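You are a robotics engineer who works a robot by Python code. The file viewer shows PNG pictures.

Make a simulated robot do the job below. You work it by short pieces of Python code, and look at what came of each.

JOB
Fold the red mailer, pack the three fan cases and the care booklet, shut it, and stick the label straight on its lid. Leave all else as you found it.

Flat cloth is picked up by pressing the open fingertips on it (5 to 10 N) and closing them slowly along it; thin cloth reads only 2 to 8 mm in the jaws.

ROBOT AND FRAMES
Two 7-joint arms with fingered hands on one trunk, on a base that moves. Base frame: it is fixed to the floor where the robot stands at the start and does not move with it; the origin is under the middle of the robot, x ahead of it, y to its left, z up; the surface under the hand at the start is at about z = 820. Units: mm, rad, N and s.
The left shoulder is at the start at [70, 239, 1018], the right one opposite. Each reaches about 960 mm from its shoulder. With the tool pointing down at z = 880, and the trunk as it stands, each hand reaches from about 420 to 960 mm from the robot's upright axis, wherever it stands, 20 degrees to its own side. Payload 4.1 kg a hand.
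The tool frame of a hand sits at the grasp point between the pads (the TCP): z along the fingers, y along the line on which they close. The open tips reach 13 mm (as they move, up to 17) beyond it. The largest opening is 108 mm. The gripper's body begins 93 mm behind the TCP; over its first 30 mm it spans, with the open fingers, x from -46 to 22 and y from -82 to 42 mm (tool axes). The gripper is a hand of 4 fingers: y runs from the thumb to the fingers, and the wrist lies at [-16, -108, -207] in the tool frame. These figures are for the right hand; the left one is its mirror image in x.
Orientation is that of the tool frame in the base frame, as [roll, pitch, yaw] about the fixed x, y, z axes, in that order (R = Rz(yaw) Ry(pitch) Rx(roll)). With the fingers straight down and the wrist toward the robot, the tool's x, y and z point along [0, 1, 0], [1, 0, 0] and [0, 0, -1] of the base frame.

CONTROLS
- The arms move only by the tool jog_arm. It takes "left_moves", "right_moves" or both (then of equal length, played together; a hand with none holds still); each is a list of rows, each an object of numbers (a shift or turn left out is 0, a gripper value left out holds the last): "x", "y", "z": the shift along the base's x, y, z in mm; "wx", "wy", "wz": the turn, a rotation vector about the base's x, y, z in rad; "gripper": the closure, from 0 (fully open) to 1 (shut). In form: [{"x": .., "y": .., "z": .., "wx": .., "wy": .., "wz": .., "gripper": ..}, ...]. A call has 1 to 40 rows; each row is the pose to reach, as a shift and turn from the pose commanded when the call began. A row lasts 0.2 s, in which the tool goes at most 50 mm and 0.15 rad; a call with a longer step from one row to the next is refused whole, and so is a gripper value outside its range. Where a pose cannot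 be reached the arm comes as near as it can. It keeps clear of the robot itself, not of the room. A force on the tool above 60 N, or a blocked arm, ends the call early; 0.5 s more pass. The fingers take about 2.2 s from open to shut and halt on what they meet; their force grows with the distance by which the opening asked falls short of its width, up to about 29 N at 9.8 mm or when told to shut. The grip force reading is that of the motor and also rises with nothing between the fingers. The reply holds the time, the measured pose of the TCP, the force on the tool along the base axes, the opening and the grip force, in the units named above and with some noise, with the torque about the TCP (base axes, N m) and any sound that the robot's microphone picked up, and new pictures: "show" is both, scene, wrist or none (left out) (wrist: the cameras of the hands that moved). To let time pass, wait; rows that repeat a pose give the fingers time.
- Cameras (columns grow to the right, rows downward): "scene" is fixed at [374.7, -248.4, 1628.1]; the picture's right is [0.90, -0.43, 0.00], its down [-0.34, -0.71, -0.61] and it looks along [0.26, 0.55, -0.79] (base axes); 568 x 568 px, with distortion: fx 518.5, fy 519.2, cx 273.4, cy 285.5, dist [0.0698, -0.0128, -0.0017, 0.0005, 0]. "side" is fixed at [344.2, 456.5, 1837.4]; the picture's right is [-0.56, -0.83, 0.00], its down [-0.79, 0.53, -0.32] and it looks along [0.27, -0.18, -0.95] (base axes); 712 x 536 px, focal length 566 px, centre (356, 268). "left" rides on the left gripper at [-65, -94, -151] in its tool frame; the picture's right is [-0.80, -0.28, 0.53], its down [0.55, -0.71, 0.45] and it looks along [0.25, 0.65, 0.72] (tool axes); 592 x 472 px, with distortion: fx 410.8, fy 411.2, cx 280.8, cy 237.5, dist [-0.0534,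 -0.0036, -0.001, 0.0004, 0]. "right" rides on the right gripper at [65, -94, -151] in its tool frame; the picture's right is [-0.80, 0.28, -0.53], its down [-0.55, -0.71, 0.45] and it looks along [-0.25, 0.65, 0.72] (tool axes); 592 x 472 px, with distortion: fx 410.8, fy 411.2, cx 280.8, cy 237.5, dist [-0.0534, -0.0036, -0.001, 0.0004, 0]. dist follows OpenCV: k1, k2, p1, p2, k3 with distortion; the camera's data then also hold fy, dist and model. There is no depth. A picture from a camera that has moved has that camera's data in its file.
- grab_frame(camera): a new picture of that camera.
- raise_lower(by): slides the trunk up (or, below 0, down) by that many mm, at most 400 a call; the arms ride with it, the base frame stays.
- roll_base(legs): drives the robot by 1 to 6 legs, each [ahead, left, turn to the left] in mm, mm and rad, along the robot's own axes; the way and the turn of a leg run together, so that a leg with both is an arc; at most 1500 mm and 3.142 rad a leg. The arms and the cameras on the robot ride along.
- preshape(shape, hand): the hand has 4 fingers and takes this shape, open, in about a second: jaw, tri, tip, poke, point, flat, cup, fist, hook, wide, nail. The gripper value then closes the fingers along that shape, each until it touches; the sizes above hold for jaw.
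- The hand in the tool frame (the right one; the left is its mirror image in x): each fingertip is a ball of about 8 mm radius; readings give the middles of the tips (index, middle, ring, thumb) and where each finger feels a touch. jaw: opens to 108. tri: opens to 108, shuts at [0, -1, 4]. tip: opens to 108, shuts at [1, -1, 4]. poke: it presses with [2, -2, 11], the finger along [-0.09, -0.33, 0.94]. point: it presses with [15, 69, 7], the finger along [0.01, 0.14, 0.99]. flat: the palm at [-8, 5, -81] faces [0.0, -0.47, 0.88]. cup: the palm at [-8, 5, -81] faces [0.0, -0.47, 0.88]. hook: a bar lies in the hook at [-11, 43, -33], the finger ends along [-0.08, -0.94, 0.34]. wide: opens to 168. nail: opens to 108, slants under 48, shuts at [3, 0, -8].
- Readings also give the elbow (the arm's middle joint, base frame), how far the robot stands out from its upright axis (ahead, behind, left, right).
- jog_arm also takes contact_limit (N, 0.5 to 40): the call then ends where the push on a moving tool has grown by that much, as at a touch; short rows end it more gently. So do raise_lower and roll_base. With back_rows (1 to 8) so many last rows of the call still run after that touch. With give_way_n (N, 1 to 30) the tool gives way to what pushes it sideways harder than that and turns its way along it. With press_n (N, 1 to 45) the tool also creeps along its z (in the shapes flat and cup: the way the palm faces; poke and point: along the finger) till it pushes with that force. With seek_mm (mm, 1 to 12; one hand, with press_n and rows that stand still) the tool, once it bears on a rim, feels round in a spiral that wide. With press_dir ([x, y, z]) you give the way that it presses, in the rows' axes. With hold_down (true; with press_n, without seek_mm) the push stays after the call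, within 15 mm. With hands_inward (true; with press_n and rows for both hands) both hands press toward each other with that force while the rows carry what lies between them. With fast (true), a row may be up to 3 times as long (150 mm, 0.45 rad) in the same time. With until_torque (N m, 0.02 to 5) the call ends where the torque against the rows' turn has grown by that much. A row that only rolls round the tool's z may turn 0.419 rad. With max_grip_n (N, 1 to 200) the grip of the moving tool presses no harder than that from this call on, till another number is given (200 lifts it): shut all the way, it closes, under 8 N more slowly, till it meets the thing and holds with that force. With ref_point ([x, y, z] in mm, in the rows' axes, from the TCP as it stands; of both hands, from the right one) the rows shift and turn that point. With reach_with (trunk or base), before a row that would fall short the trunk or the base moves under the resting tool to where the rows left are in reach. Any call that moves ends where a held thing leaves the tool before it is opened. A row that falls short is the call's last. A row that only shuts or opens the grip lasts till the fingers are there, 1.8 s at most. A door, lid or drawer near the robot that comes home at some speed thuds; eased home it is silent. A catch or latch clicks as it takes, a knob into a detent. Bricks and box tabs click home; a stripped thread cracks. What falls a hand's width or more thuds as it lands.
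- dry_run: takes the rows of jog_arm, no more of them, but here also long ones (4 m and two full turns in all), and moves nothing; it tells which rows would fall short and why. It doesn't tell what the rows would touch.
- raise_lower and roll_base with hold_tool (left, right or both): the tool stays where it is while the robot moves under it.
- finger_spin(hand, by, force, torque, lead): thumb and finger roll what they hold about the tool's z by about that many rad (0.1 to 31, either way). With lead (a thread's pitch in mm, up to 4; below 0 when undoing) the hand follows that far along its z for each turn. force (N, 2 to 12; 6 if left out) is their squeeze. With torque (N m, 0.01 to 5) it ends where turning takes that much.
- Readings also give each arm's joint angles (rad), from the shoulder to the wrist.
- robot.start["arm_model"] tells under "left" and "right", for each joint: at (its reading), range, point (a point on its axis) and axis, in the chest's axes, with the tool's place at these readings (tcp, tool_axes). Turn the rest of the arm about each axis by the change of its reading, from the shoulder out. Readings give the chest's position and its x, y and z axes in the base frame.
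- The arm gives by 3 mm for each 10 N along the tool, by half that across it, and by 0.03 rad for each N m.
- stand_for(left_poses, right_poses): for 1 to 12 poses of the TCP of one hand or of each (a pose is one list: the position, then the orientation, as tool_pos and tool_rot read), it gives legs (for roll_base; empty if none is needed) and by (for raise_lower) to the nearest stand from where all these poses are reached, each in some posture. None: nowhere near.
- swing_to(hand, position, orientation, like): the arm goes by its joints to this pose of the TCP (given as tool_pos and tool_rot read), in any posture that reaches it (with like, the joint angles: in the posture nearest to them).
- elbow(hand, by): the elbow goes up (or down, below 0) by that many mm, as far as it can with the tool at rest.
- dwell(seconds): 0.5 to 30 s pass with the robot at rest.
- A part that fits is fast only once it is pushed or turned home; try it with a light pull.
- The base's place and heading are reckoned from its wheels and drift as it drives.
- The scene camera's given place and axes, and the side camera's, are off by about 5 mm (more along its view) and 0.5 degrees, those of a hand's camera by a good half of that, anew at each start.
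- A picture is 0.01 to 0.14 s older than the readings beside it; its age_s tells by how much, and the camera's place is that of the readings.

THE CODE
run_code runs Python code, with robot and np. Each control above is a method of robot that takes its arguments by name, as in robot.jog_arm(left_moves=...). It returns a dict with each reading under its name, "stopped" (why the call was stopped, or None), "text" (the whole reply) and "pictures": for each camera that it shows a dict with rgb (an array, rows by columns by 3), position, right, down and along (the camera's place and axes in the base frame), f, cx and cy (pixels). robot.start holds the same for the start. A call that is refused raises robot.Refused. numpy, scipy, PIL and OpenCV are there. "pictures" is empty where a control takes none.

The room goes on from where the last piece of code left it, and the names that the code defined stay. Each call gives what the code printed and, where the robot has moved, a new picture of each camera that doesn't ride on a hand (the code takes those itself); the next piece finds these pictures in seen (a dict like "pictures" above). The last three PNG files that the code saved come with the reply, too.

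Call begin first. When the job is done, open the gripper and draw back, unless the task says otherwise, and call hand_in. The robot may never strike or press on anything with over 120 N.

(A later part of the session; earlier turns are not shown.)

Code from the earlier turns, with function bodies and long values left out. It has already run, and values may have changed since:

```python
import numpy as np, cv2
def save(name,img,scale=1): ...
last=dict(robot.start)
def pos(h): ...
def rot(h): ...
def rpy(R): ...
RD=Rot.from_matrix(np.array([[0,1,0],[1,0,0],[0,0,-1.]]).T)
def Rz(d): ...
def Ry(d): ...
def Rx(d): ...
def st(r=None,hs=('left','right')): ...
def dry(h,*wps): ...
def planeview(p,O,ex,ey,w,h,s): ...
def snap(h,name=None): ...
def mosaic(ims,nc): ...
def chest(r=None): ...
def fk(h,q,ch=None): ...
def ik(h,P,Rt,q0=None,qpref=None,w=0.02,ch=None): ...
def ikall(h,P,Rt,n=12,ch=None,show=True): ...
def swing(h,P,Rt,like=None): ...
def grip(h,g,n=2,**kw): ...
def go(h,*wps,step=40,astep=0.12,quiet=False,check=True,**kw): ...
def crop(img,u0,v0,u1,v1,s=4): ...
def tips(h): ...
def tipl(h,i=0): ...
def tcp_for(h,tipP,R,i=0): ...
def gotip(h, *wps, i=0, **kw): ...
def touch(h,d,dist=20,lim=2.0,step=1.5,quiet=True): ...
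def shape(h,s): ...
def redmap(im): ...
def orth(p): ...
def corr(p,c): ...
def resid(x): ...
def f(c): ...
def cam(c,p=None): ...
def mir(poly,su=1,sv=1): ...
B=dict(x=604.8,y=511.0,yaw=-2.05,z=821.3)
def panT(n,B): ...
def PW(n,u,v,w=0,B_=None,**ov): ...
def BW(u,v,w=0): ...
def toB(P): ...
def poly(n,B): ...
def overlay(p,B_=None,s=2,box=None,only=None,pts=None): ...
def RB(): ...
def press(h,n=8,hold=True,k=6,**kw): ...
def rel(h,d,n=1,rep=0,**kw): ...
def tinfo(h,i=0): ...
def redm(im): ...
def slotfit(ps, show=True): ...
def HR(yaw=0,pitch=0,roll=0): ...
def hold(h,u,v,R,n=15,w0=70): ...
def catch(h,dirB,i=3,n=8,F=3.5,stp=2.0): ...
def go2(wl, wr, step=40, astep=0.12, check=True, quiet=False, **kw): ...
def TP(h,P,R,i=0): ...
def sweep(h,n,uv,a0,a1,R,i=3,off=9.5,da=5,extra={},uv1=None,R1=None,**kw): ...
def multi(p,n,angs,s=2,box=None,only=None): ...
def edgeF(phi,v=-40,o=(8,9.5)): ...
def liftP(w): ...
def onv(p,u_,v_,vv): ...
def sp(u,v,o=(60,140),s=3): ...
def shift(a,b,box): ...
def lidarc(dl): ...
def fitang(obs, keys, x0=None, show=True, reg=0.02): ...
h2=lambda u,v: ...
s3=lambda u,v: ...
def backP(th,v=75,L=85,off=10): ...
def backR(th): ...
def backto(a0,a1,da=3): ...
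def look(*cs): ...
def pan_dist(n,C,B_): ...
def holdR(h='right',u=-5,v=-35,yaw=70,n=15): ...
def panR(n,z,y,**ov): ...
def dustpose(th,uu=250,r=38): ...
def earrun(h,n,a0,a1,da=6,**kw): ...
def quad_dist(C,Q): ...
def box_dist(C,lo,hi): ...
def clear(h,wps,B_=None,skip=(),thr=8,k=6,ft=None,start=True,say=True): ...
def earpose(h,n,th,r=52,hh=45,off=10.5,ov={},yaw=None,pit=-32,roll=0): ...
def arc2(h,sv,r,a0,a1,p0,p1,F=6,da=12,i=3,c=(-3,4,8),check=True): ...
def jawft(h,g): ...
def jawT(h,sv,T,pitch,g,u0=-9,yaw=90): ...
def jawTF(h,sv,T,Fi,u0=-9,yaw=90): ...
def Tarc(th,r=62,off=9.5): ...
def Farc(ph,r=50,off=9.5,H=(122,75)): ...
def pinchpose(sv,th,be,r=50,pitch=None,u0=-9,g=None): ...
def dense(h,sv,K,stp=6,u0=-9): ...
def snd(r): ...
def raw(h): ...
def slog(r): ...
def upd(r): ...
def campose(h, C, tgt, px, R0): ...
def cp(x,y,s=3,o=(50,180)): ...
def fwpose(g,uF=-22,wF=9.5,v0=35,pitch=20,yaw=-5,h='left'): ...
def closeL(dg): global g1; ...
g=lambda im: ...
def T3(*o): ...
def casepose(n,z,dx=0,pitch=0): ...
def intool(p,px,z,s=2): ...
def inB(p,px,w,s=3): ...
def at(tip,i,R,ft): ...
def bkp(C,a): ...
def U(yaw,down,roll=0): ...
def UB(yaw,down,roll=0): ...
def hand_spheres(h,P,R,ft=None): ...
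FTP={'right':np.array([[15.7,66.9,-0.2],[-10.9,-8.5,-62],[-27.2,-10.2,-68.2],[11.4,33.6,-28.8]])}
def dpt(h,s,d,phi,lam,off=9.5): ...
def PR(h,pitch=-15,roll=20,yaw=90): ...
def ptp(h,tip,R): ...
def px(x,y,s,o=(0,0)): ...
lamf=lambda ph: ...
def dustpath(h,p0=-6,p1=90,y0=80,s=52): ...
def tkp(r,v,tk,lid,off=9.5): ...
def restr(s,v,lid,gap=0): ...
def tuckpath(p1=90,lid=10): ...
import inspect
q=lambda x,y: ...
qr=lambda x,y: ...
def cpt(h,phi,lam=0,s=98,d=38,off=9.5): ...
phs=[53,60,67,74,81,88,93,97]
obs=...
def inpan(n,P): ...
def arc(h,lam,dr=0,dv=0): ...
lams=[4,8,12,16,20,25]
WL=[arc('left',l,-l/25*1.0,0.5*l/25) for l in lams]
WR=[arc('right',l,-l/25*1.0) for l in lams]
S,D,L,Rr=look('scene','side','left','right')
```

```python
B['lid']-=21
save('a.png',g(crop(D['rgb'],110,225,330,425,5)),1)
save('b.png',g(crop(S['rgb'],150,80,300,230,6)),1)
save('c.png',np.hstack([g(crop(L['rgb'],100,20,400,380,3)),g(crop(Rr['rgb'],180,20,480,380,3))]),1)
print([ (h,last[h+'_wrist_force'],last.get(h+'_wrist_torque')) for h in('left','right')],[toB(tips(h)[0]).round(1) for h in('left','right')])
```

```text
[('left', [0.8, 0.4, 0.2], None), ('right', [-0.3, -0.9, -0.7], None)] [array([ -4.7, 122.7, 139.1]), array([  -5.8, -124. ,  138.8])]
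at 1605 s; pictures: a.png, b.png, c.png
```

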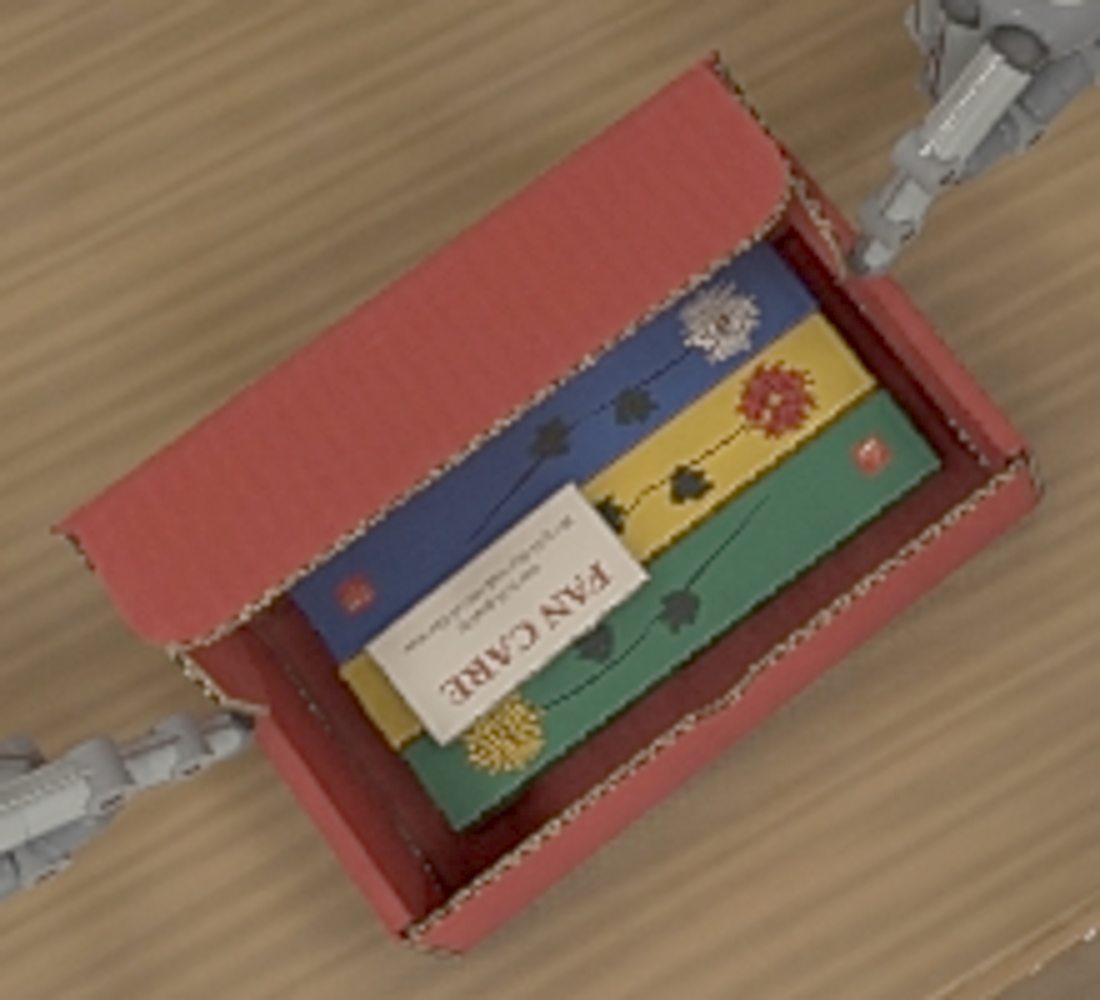

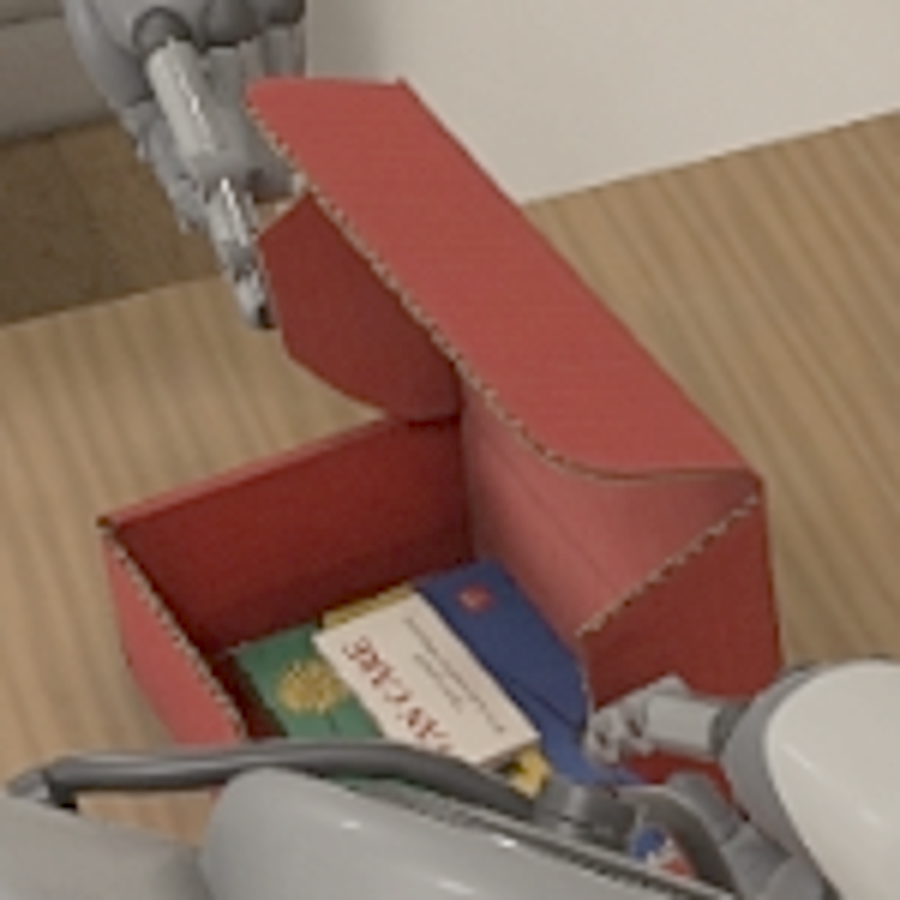

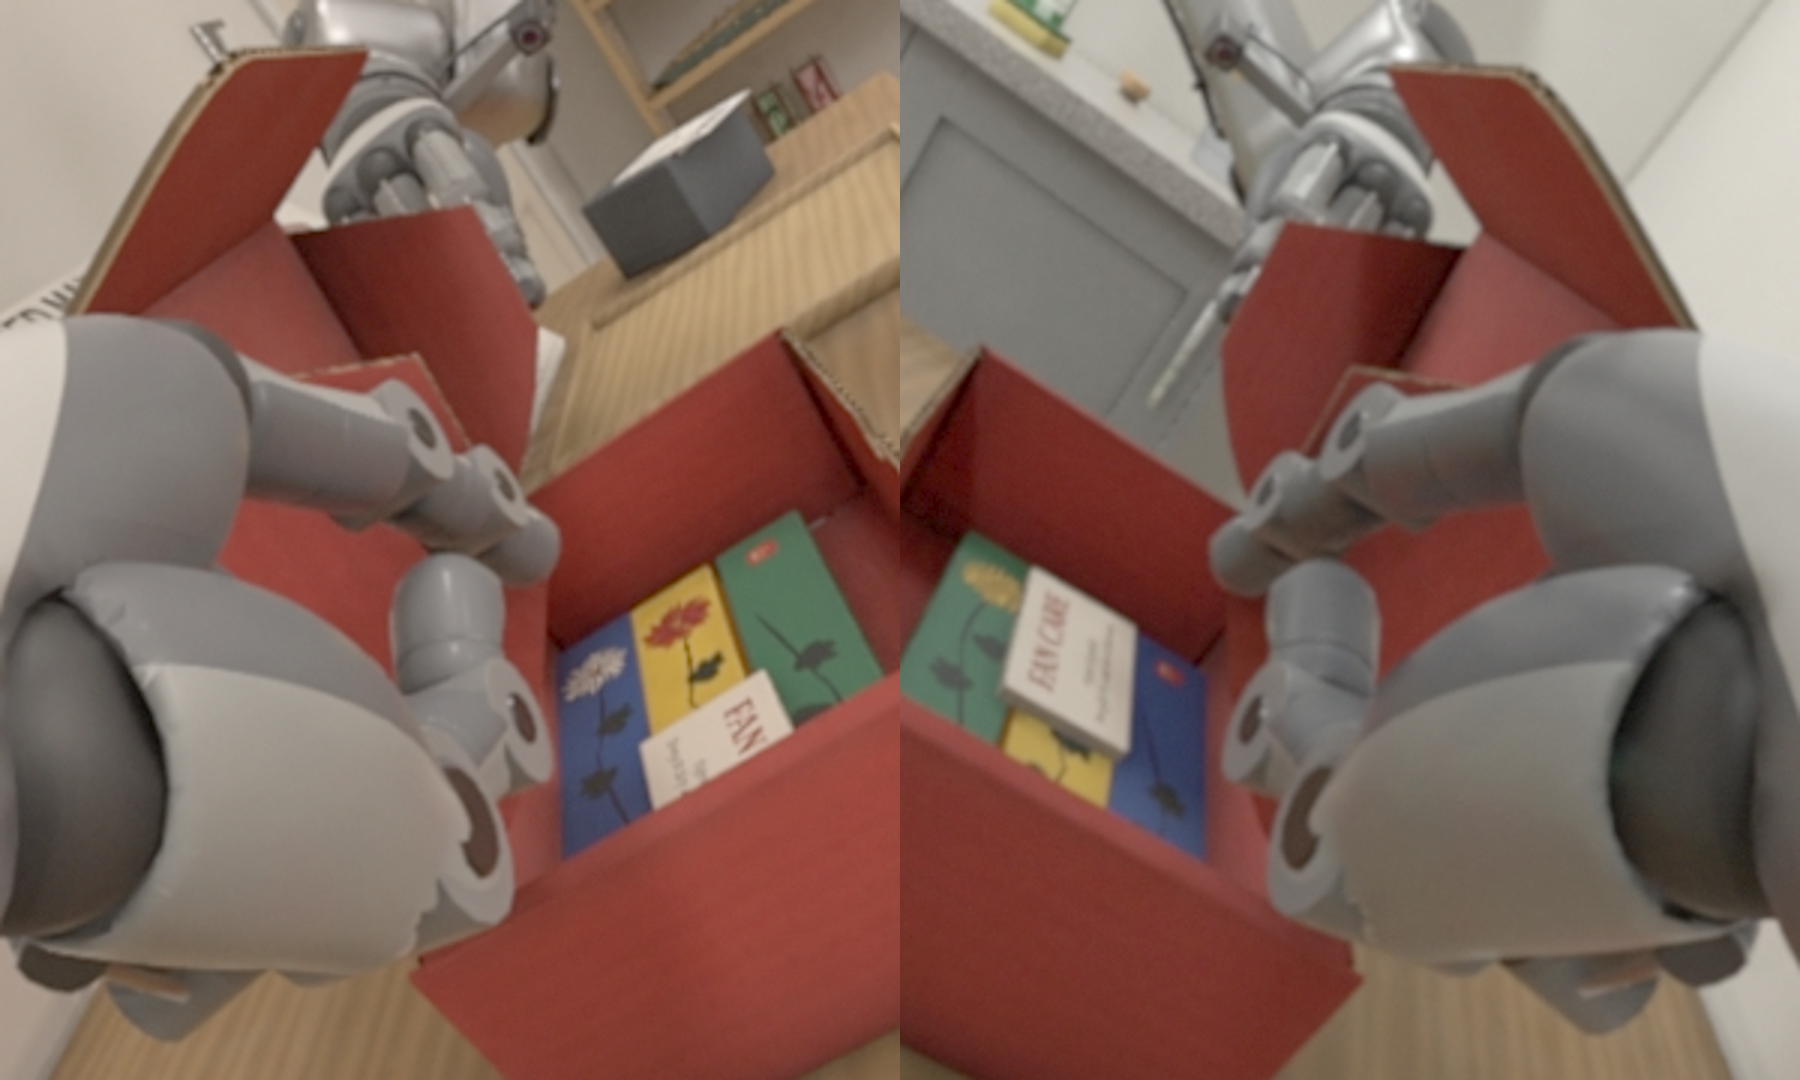

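```python
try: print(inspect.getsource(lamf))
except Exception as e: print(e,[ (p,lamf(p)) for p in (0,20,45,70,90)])
r=upd(robot.dwell(seconds=3));print(r['text'])
oL=(100,20);oR=(180,20)
ql=lambda x,y:px(x,y,3,oL);qr2=lambda x,y:px(x-900,y,3,oR)
obs=[(L,'floor',-72.5,127.5,q(736,472)),(L,'floor',72.5,127.5,q(447,612)),(L,'sL',72.5,201.5,ql(412,975)),(L,'front',-144.5,-125.5,ql(783,332)),
(L,'dL',255,181,ql(417,355)),(L,'dR',255,-181,ql(470,207)),(L,'dR',208,-181,ql(538,322)),(L,'lid',284.5,-117.5,ql(274,220)),
(Rr,'floor',-72.5,-127.5,qr(1014,477)),(Rr,'floor',72.5,-127.5,qr(1298,616)),(Rr,'sR',72.5,-201.5,qr2(1362,980)),(Rr,'front',-144.5,125.5,qr2(982,347)),
(Rr,'dR',255,-181,qr2(1350,366)),(Rr,'dL',255,181,qr2(1285,222)),(Rr,'dL',208,181,qr2(1222,340)),(Rr,'lid',284.5,117.5,qr2(1484,234))]
fitang(obs,['x','y','yaw','lid','dL','dR'])
print(inpan('dL',tips('left')[0]),inpan('dR',tips('right')[0]))
save('b.png',overlay(S,s=6,box=(150,80,300,230),only=('lid','dL','dR','rL','iL','tuck')),1)
save('c.png',np.hstack([overlay(L,s=1.5,only=('lid','dL','dR','front','sL','tuck')),overlay(Rr,s=1.5,only=('lid','dL','dR','front','sR','tuck'))]),1)
```

```text
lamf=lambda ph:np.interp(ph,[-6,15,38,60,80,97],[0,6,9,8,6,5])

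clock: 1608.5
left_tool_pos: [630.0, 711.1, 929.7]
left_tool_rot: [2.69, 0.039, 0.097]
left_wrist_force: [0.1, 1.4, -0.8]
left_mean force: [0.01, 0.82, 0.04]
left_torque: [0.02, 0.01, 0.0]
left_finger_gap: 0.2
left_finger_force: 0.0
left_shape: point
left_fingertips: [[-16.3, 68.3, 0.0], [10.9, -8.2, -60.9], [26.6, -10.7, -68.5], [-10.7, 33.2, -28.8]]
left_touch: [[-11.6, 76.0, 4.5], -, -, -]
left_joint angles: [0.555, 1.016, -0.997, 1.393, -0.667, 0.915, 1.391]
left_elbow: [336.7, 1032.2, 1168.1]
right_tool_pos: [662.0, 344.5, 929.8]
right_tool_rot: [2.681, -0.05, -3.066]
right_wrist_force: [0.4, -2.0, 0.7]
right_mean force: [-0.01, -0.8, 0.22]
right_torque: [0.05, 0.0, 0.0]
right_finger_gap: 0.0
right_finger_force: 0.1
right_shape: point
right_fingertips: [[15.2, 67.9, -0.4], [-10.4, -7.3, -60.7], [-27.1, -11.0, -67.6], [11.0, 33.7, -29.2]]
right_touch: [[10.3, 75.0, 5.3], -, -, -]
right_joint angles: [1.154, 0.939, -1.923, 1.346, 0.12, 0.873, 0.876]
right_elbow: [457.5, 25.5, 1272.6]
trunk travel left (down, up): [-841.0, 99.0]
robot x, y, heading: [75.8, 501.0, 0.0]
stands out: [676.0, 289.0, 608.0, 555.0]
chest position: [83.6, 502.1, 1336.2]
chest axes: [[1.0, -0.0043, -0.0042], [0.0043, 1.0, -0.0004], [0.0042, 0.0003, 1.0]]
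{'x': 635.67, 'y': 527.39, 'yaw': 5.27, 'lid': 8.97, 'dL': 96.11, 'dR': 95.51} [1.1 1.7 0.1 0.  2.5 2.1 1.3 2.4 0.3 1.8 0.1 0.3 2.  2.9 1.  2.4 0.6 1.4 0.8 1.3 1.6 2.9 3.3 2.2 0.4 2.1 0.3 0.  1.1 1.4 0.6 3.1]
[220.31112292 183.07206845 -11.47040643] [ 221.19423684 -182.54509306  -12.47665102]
at 1608 s; pictures: scene, side, b.png, c.png
```

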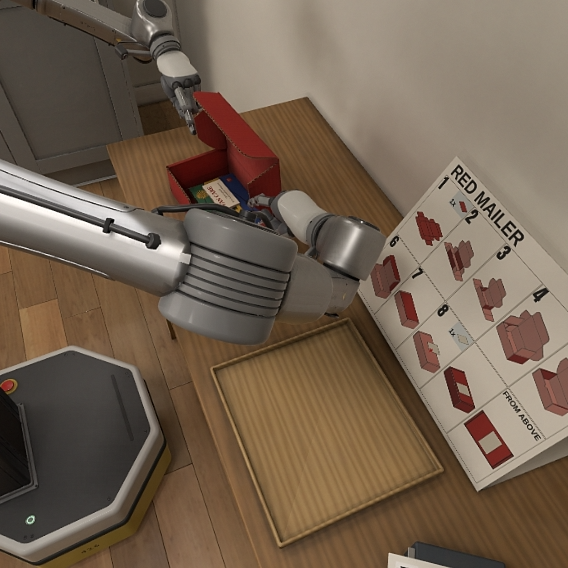

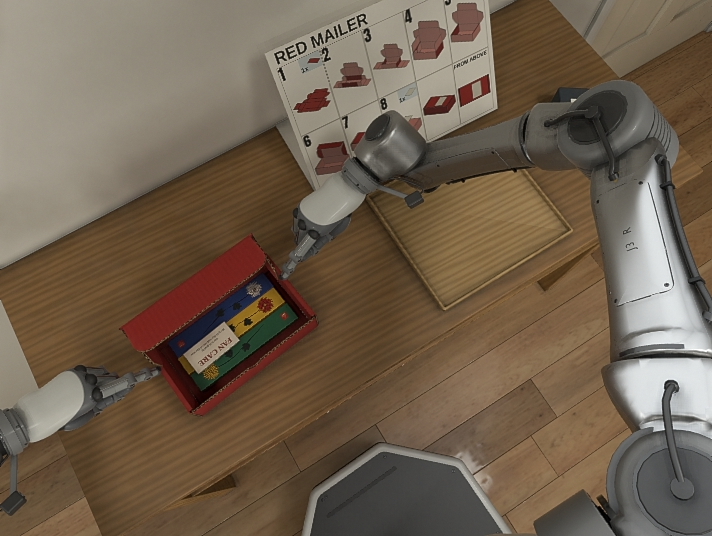

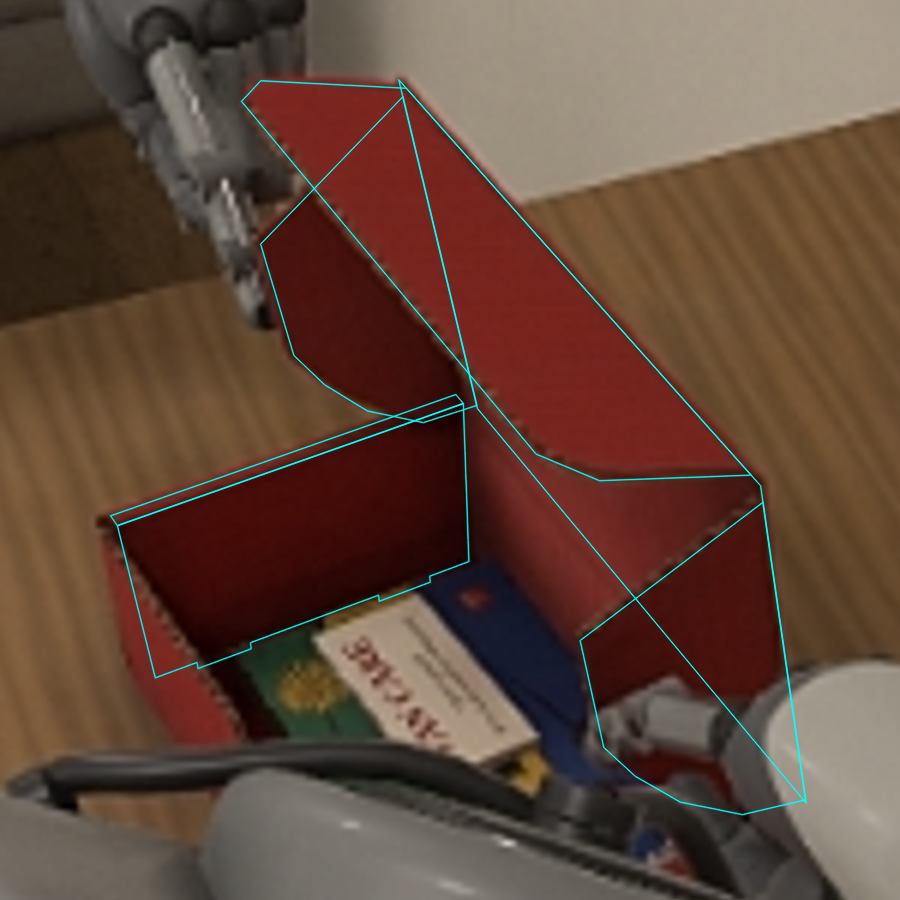

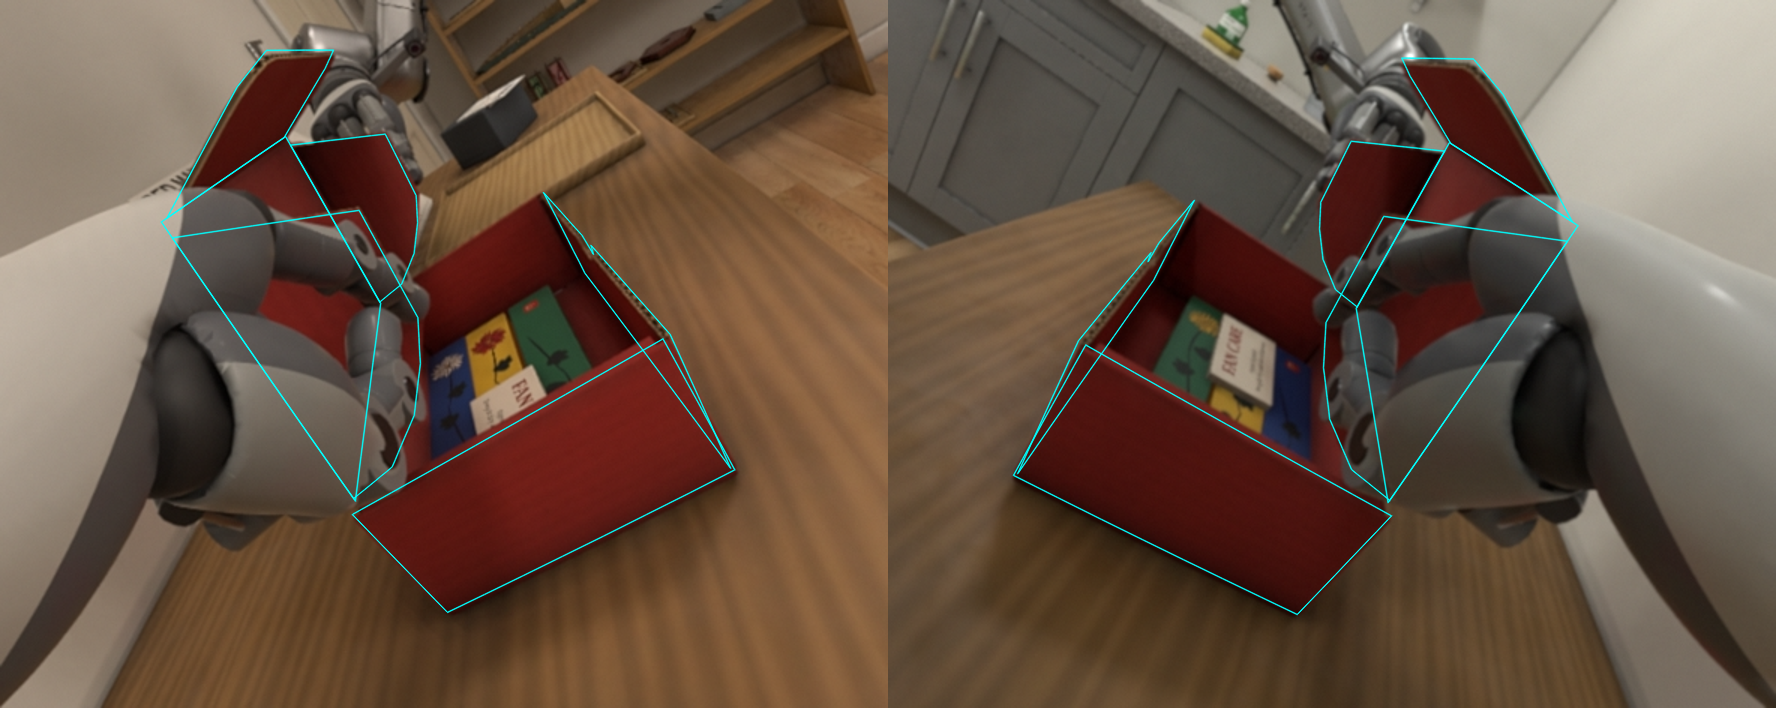

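```python
WL=[(pos('left')+RB().apply([0,dv,dw]),rot('left')) for dv,dw in((15,0),(45,0),(75,10),(85,60))]
WR=[(pos('right')+RB().apply([0,-dv,dw]),rot('right')) for dv,dw in((15,0),(45,0),(75,10),(85,60))]
print(clear('right',WR[2:],ft=FTP['right'],start=False,skip=('dR',)))
r=go2(WL,WR,step=10)
S,D,L,Rr=look('scene','side','left','right')
save('c.png',np.hstack([overlay(L,{**B,'dL':62,'dR':62},s=1.5,only=('lid','dL','dR','front','sL','tuck')),overlay(Rr,{**B,'dL':62,'dR':62},s=1.5,only=('lid','dL','dR','front','sR','tuck'))]),1)
```

```text
clear right {}
{}
t 1612.0 stopped: None sound: []
  left [622.4 796.5 989.5] [154.1   2.2   5.6] F [0.3, -0.3, -0.2] gap 0.2 gf 0.0
  right [669.6 259.5 988.2] [ 153.7   -2.9 -175.7] F [1.0, -0.2, 0.5] gap 0.0 gf 0.1
at 1613 s; pictures: scene, side, c.png
```

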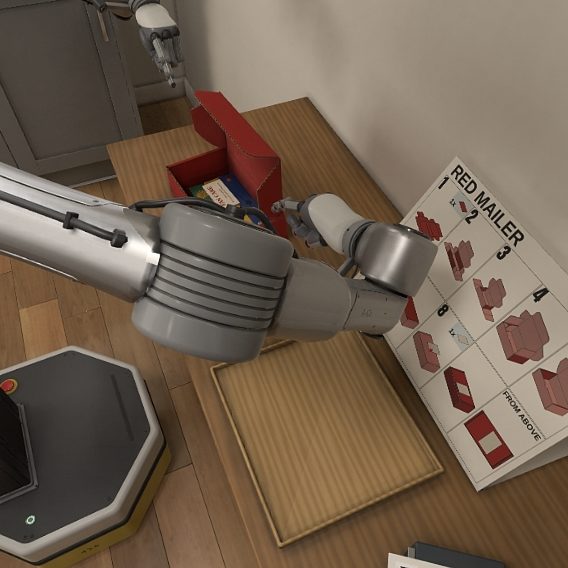

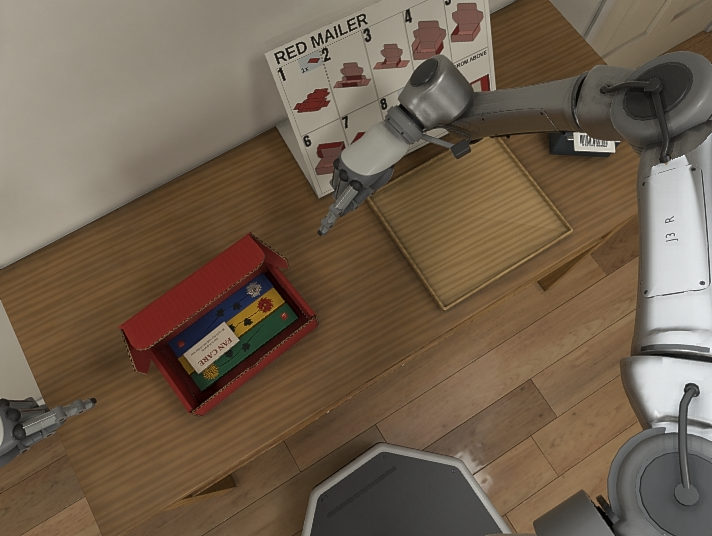

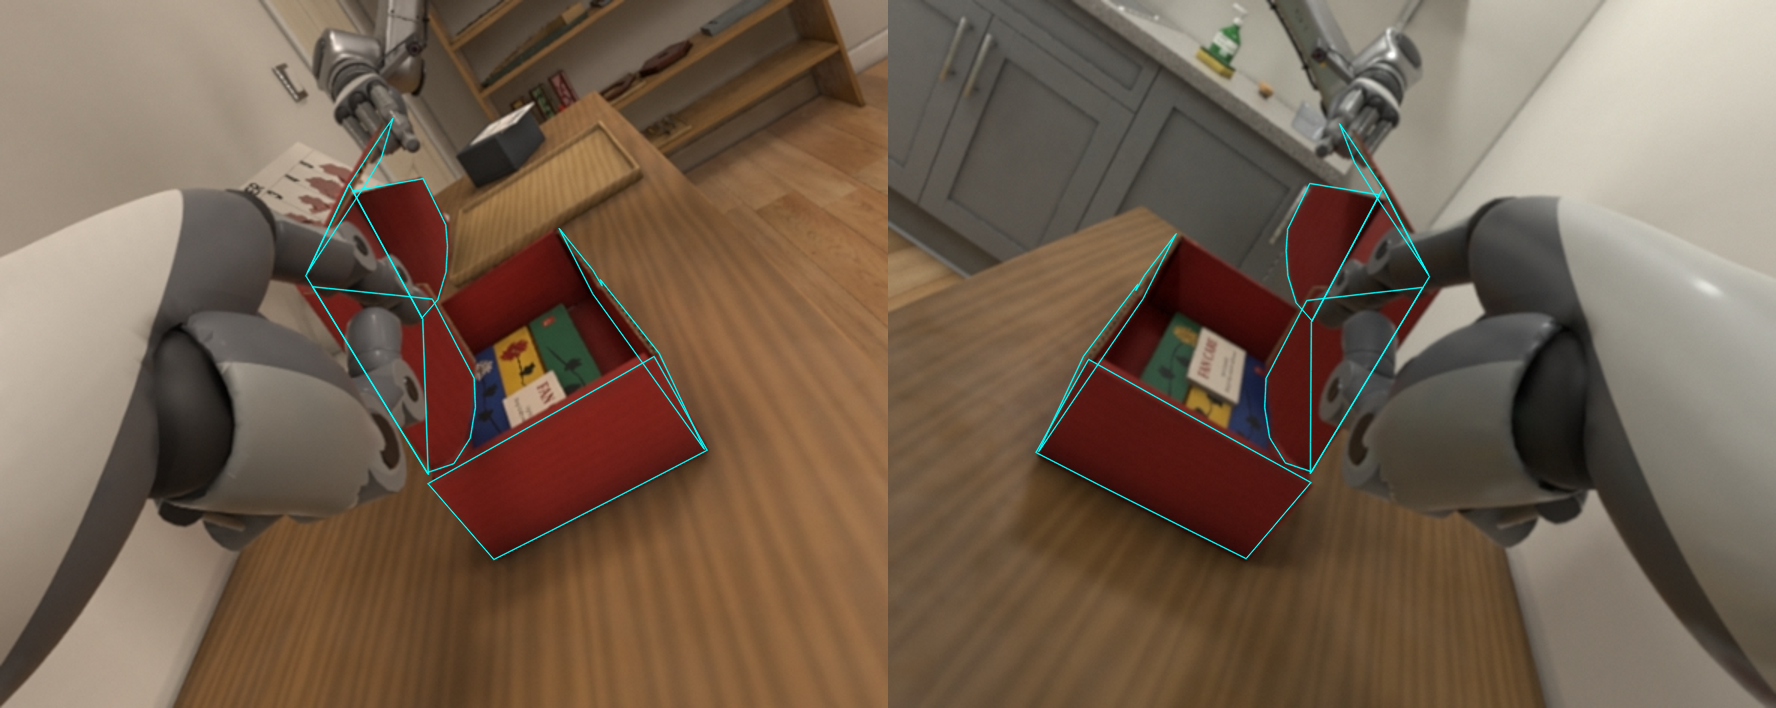

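```python
save('a.png',g(crop(D['rgb'],110,225,330,425,5)),1)
obs=[(L,'floor',-72.5,127.5,q(708,450)),(L,'floor',72.5,127.5,q(494,559)),(L,'front',-144.5,-125.5,q(559,229)),
(L,'dR',255,-181,q(423,177)),(L,'dL',255,181,q(431,285)),(L,'lid',284.5,-117.5,q(349,185)),
(Rr,'floor',-72.5,-127.5,qr(1036,452)),(Rr,'floor',72.5,-127.5,qr(1246,558)),(Rr,'front',-144.5,125.5,qr(1176,234)),
(Rr,'dR',255,-181,qr(1311,288)),(Rr,'dL',255,181,qr(1311,183)),(Rr,'lid',284.5,117.5,qr(1386,190))]
B['dL']=B['dR']=70
fitang(obs,['x','y','yaw','lid','dL','dR'])
save('b.png',overlay(D,s=5,box=(110,225,330,425),only=('lid','dL','dR','tuck','front')),1)
def CR(h,lidang,psi,p,tilt0,roll=0):
    sg=1 if h=='right' else -1
    return RB()*Ry(-(lidang-8)+tilt0)*Rz(sg*psi)*Ry(p)*Rx(sg*roll)*RD
def corner(h,lidang,phi,psi,p,tilt0,gv,s=100,roll=0,gap=0,ft=None):
    # thumb on the flap, nearest finger on the lid's back: solve for d
    ft=jawft(h,gv) if ft is None else ft;R=CR(h,lidang,psi,p,tilt0,roll)
    n='dR' if h=='right' else 'dL';sv=-1 if h=='right' else 1
    def f(d):
        t=PW(n,144.5+s,sv*(117.5+d),-9.5,**{n:phi,'lid':lidang});P=t-R.apply(ft[3])
        Rm,t0=panT('lid',{**B,'lid':lidang});loc=(P+R.apply(ft[:3])-t0)@Rm
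        return P,loc
    ds=np.linspace(0,70,141);e=[f(d)[1][:,2].max()+9.5+gap for d in ds];d=ds[int(np.argmin(np.abs(e)))]
    P,loc=f(d);return (P,R),d,loc
for psi,p,t0,gv in [(45,0,0,.5),(45,-15,0,.5),(45,-15,10,.5),(50,-20,15,.45),(55,-20,15,.4),(55,-10,15,.4),(60,-20,15,.35)]:
    out=[]
    for la in(8,30,50):
        w,d,loc=corner('right',la,96,psi,p,t0,gv)
        out.append(clear('right',[w],{**B,'lid':la,'dR':96,'dL':96},ft=jawft('right',gv),start=False,skip=('other',),say=False,thr=10))
    print((psi,p,t0,gv),'d',d,(loc-[144.5,0,0]).round(0).tolist(),out[0],out[2])
```

```text
{'x': 635.47, 'y': 527.66, 'yaw': 5.29, 'lid': 6.91, 'dL': 73.38, 'dR': 71.71} [0.5 0.1 0.1 0.2 0.  0.6 0.6 0.7 0.1 0.3 3.5 1.  0.3 0.2 0.3 0.2 0.4 0.5 2.1 0.4 1.1 0.2 0.9 0.1]
(45, 0, 0, 0.5) d 29.0 [[94.0, -67.0, -10.0], [92.0, -80.0, -23.0], [94.0, -93.0, -36.0]] {'lid': (0.1, 'tip0', 0.0), 'tuck': (1.1, 'th', 1.0), 'dR': (-1.1, 'th', 0.0)} {'lid': (0.1, 'tip0', 0.0), 'tuck': (1.1, 'th', 1.0), 'dR': (-1.1, 'th', 0.0)}
(45, -15, 0, 0.5) d 30.0 [[111.0, -68.0, -9.0], [110.0, -81.0, -23.0], [112.0, -95.0, -36.0]] {'lid': (-0.1, 'tip0', 0.0), 'tuck': (8.4, 'f0', 0.0), 'dR': (0.0, 'tip3', 0.0)} {'lid': (-0.1, 'tip0', 0.0), 'tuck': (8.4, 'f0', 0.0), 'dR': (-0.0, 'tip3', 1.0)}
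(45, -15, 10, 0.5) d 31.5 [[104.0, -68.0, -9.0], [100.0, -81.0, -23.0], [101.0, -95.0, -35.0]] {'lid': (-0.2, 'tip0', 0.0), 'dR': (0.0, 'tip3', 0.0)} {'lid': (-0.2, 'tip0', 0.0), 'dR': (0.0, 'tip3', 0.0)}
(50, -20, 15, 0.45) d 31.5 [[109.0, -62.0, -9.0], [103.0, -74.0, -23.0], [102.0, -87.0, -37.0]] {'lid': (-0.0, 'tip0', 1.0), 'dR': (0.0, 'tip3', 0.0)} {'lid': (-0.0, 'tip0', 1.0), 'dR': (0.0, 'tip3', 0.0)}
(55, -20, 15, 0.4) d 29.5 [[112.0, -55.0, -9.0], [106.0, -66.0, -24.0], [104.0, -77.0, -38.0]] {'lid': (-0.1, 'tip0', 0.0), 'dR': (-0.0, 'tip3', 1.0)} {'lid': (-0.1, 'tip0', 0.0), 'dR': (0.0, 'tip3', 0.0)}
(55, -10, 15, 0.4) d 26.0 [[98.0, -53.0, -10.0], [93.0, -63.0, -24.0], [91.0, -74.0, -39.0]] {'lid': (0.1, 'tip0', 0.0), 'tuck': (9.2, 'th', 1.0), 'dR': (-0.0, 'tip3', 1.0)} {'lid': (0.1, 'tip0', 0.0), 'tuck': (9.2, 'th', 1.0), 'dR': (0.0, 'tip3', 0.0)}
(60, -20, 15, 0.35) d 26.5 [[115.0, -48.0, -9.0], [109.0, -57.0, -25.0], [106.0, -68.0, -40.0]] {'lid': (-0.1, 'tip0', 0.0), 'tuck': (9.5, 'f0', 1.0), 'dR': (-0.0, 'tip3', 1.0)} {'lid': (-0.1, 'tip0', 0.0), 'tuck': (9.5, 'f0', 1.0), 'dR': (0.0, 'tip3', 0.0)}
at 1613 s; pictures: a.png, b.png
```

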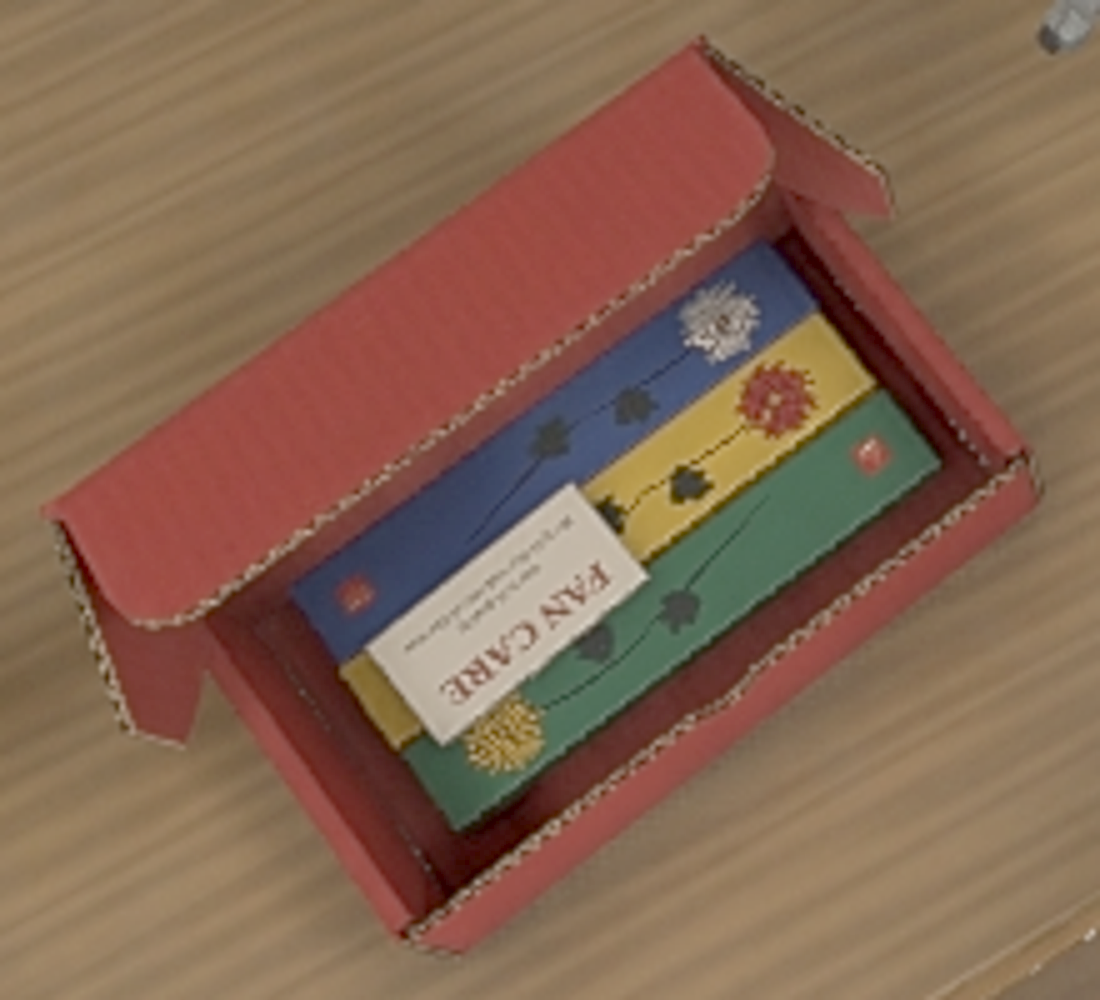

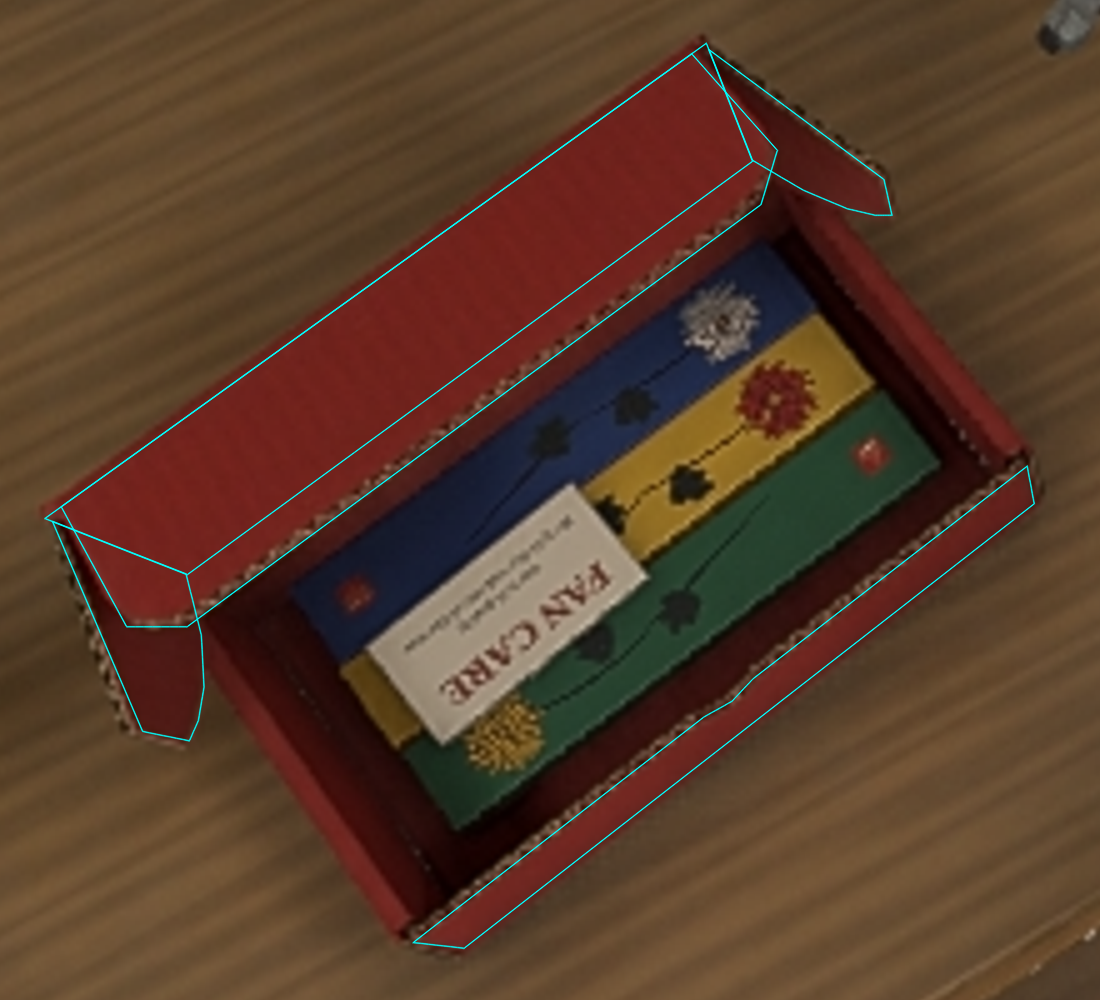

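```python
PSI,PP,T0,GV=45,-15,10,0.5
def cw(h,la,phi=96,gap=0,out=0,ft=None):
    (P,R),d,loc=corner(h,la,phi,PSI,PP,T0,GV,gap=gap,ft=ft)
    return (P+RB().apply([0,(-1 if h=='right' else 1)*out,0]),R)
la0=B['lid']
for h in('left','right'):
    pre=cw(h,la0,96,4,100);pre=(pre[0]+[0,0,20],pre[1])
    W=[pre,cw(h,la0,96,4,30)]
    clear(h,W,ft=jawft(h,GV))
    print([w[0].round(0) for w in W])
    dry(h,*W,cw(h,la0,96,4),cw(h,30),cw(h,45),cw(h,58))
    print(clear(h,[cw(h,58)],{**B,'lid':58,'dL':96,'dR':96},ft=jawft(h,GV),start=False,skip=('other',),say=False,thr=15))
    for w in (W[1],cw(h,58)):
        print(np.round(ik(h,*w)[0],2))
```

```text
clear left {'lid': (3.8, 'tip0', 2.0), 'dL': (5.2, 'tip0', 1.7)}
[array([ 674.,  731., 1018.]), array([680., 661., 998.])]
every row is in reach
left fingertips at the last pose, as now bent (base frame): [[627.0, 570.0, 981.0], [561.0, 645.0, 983.0], [563.0, 659.0, 993.0], [593.0, 598.0, 979.0]]
{'lid': (-0.2, 'tip0', 0.0), 'tuck': (11.1, 'th', 1.0), 'dL': (0.0, 'tip3', 0.0)}
[ 1.42  1.15 -2.05  1.92 -0.05 -0.19  1.83]
[-0.04  0.64 -0.71  1.92 -1.13 -0.26  1.13]
clear right {'lid': (3.8, 'tip0', 2.0), 'dR': (5.2, 'tip0', 1.7)}
[array([ 710.,  335., 1018.]), array([704., 404., 998.])]
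every row is in reach
right fingertips at the last pose, as now bent (base frame): [[635.0, 487.0, 981.0], [583.0, 400.0, 983.0], [587.0, 386.0, 992.0], [606.0, 452.0, 979.0]]
{'lid': (-0.2, 'tip0', 0.0), 'tuck': (11.1, 'th', 1.0), 'dR': (0.0, 'tip3', 0.0)}
[ 1.4   0.99 -1.9   1.89  0.63 -0.21  1.1 ]
[ 0.08  0.6  -0.77  1.84 -0.96 -0.12  0.97]
at 1613 s; pictures: scene, side
```

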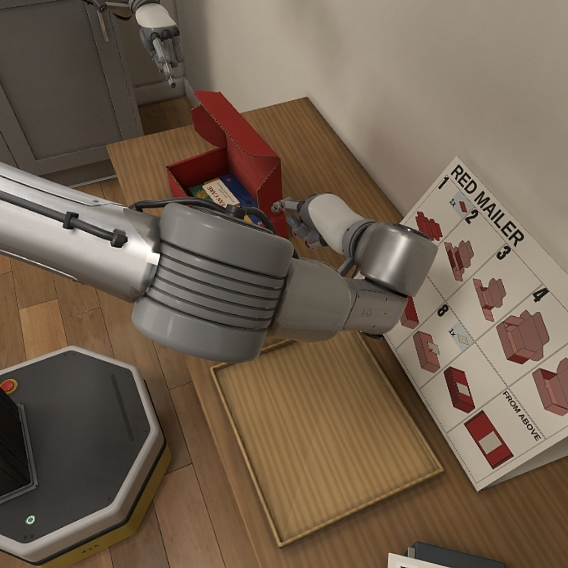

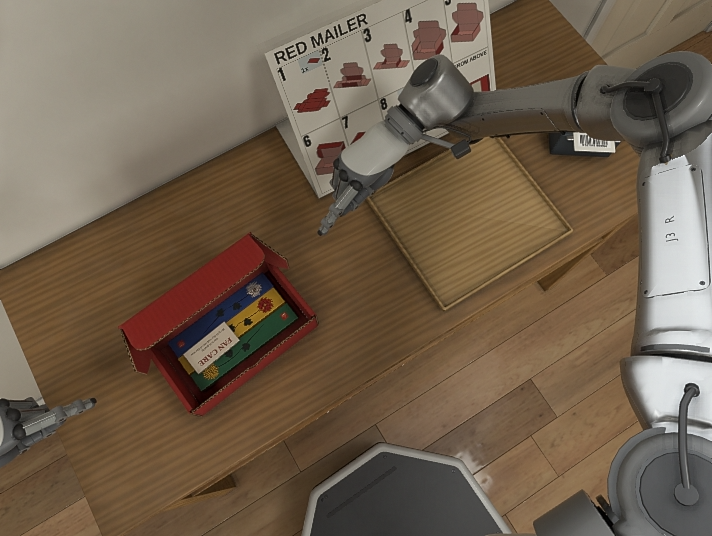

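```python
for h in('left','right'): shape(h,'jaw')
r=upd(robot.jog_arm(left_moves=[dict(gripper=GV)]*3,right_moves=[dict(gripper=GV)]*3))
upd(robot.dwell(seconds=0.5))
FJ={h:np.array(last[h+'_fingertips'],float) for h in('left','right')};print(FJ)
pre={h:cw(h,la0,96,6,100,FJ[h]) for h in FJ};pre={h:(w[0]+[0,0,20],w[1]) for h,w in pre.items()}
r=go2([pre['left']],[pre['right']],step=25,astep=0.1)
r=go2([cw('left',la0,96,6,70,FJ['left']),cw('left',la0,96,6,32,FJ['left'])],[cw('right',la0,96,6,70,FJ['right']),cw('right',la0,96,6,32,FJ['right'])],step=10,contact_limit=3)
print(last['left_touch'],last['right_touch'])
S,D,L,Rr=look('scene','side','left','right');st()
def showall(D,L,Rr,box=(80,200,360,440)):
    save('a.png',overlay(D,s=4,box=box,pts=np.vstack([tips('left'),tips('right')]),only=('lid','dL','dR','front','tuck')),1)
    save('c.png',np.hstack([overlay(L,s=1.5,only=('lid','dL','dR','front','sL','tuck')),overlay(Rr,s=1.5,only=('lid','dL','dR','front','sR','tuck'))]),1)
showall(D,L,Rr)
```

```text
{'left': array([[ -8. ,  33.4,   4.7],
       [ 10.6,  33.6,   3.8],
       [ 26.8,  35.3,   0.2],
       [  2.4, -34.9,   2.2]]), 'right': array([[  8.9,  35.2,   3.9],
       [-10.6,  34.8,   3.8],
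       [-26.9,  35.4,  -0.2],
       [ -2.6, -34.8,   2.3]])}
t 1620.9 stopped: None sound: []
  left [ 676.2  732.2 1019.5] [172.7   8.3  50.6] F [-0.1, -0.3, -0.5] gap 54.1 gf 0.1
  right [ 711.4  334.6 1018.4] [173.1  -7.3 139.9] F [0.0, -0.1, -0.6] gap 53.6 gf 0.1
t 1625.0 stopped: None sound: []
  left [682.2 664.4 997.8] [172.9   7.8  50.6] F [0.0, 0.6, 0.8] gap 54.1 gf 0.1
  right [707.  402.3 997.9] [172.9  -8.  140. ] F [0.2, 0.0, 1.1] gap 53.6 gf 0.1
None None
t 1625.6 stopped: None sound: []
  left [682.2 664.4 997.8] [172.9   7.8  50.6] F [0.1, 1.8, -0.6] gap 54.1 gf 0.0
  right [707.  402.3 997.9] [172.9  -8.  140. ] F [0.5, 0.0, 0.3] gap 53.6 gf 0.0
at 1626 s; pictures: scene, side, a.png, c.png
```

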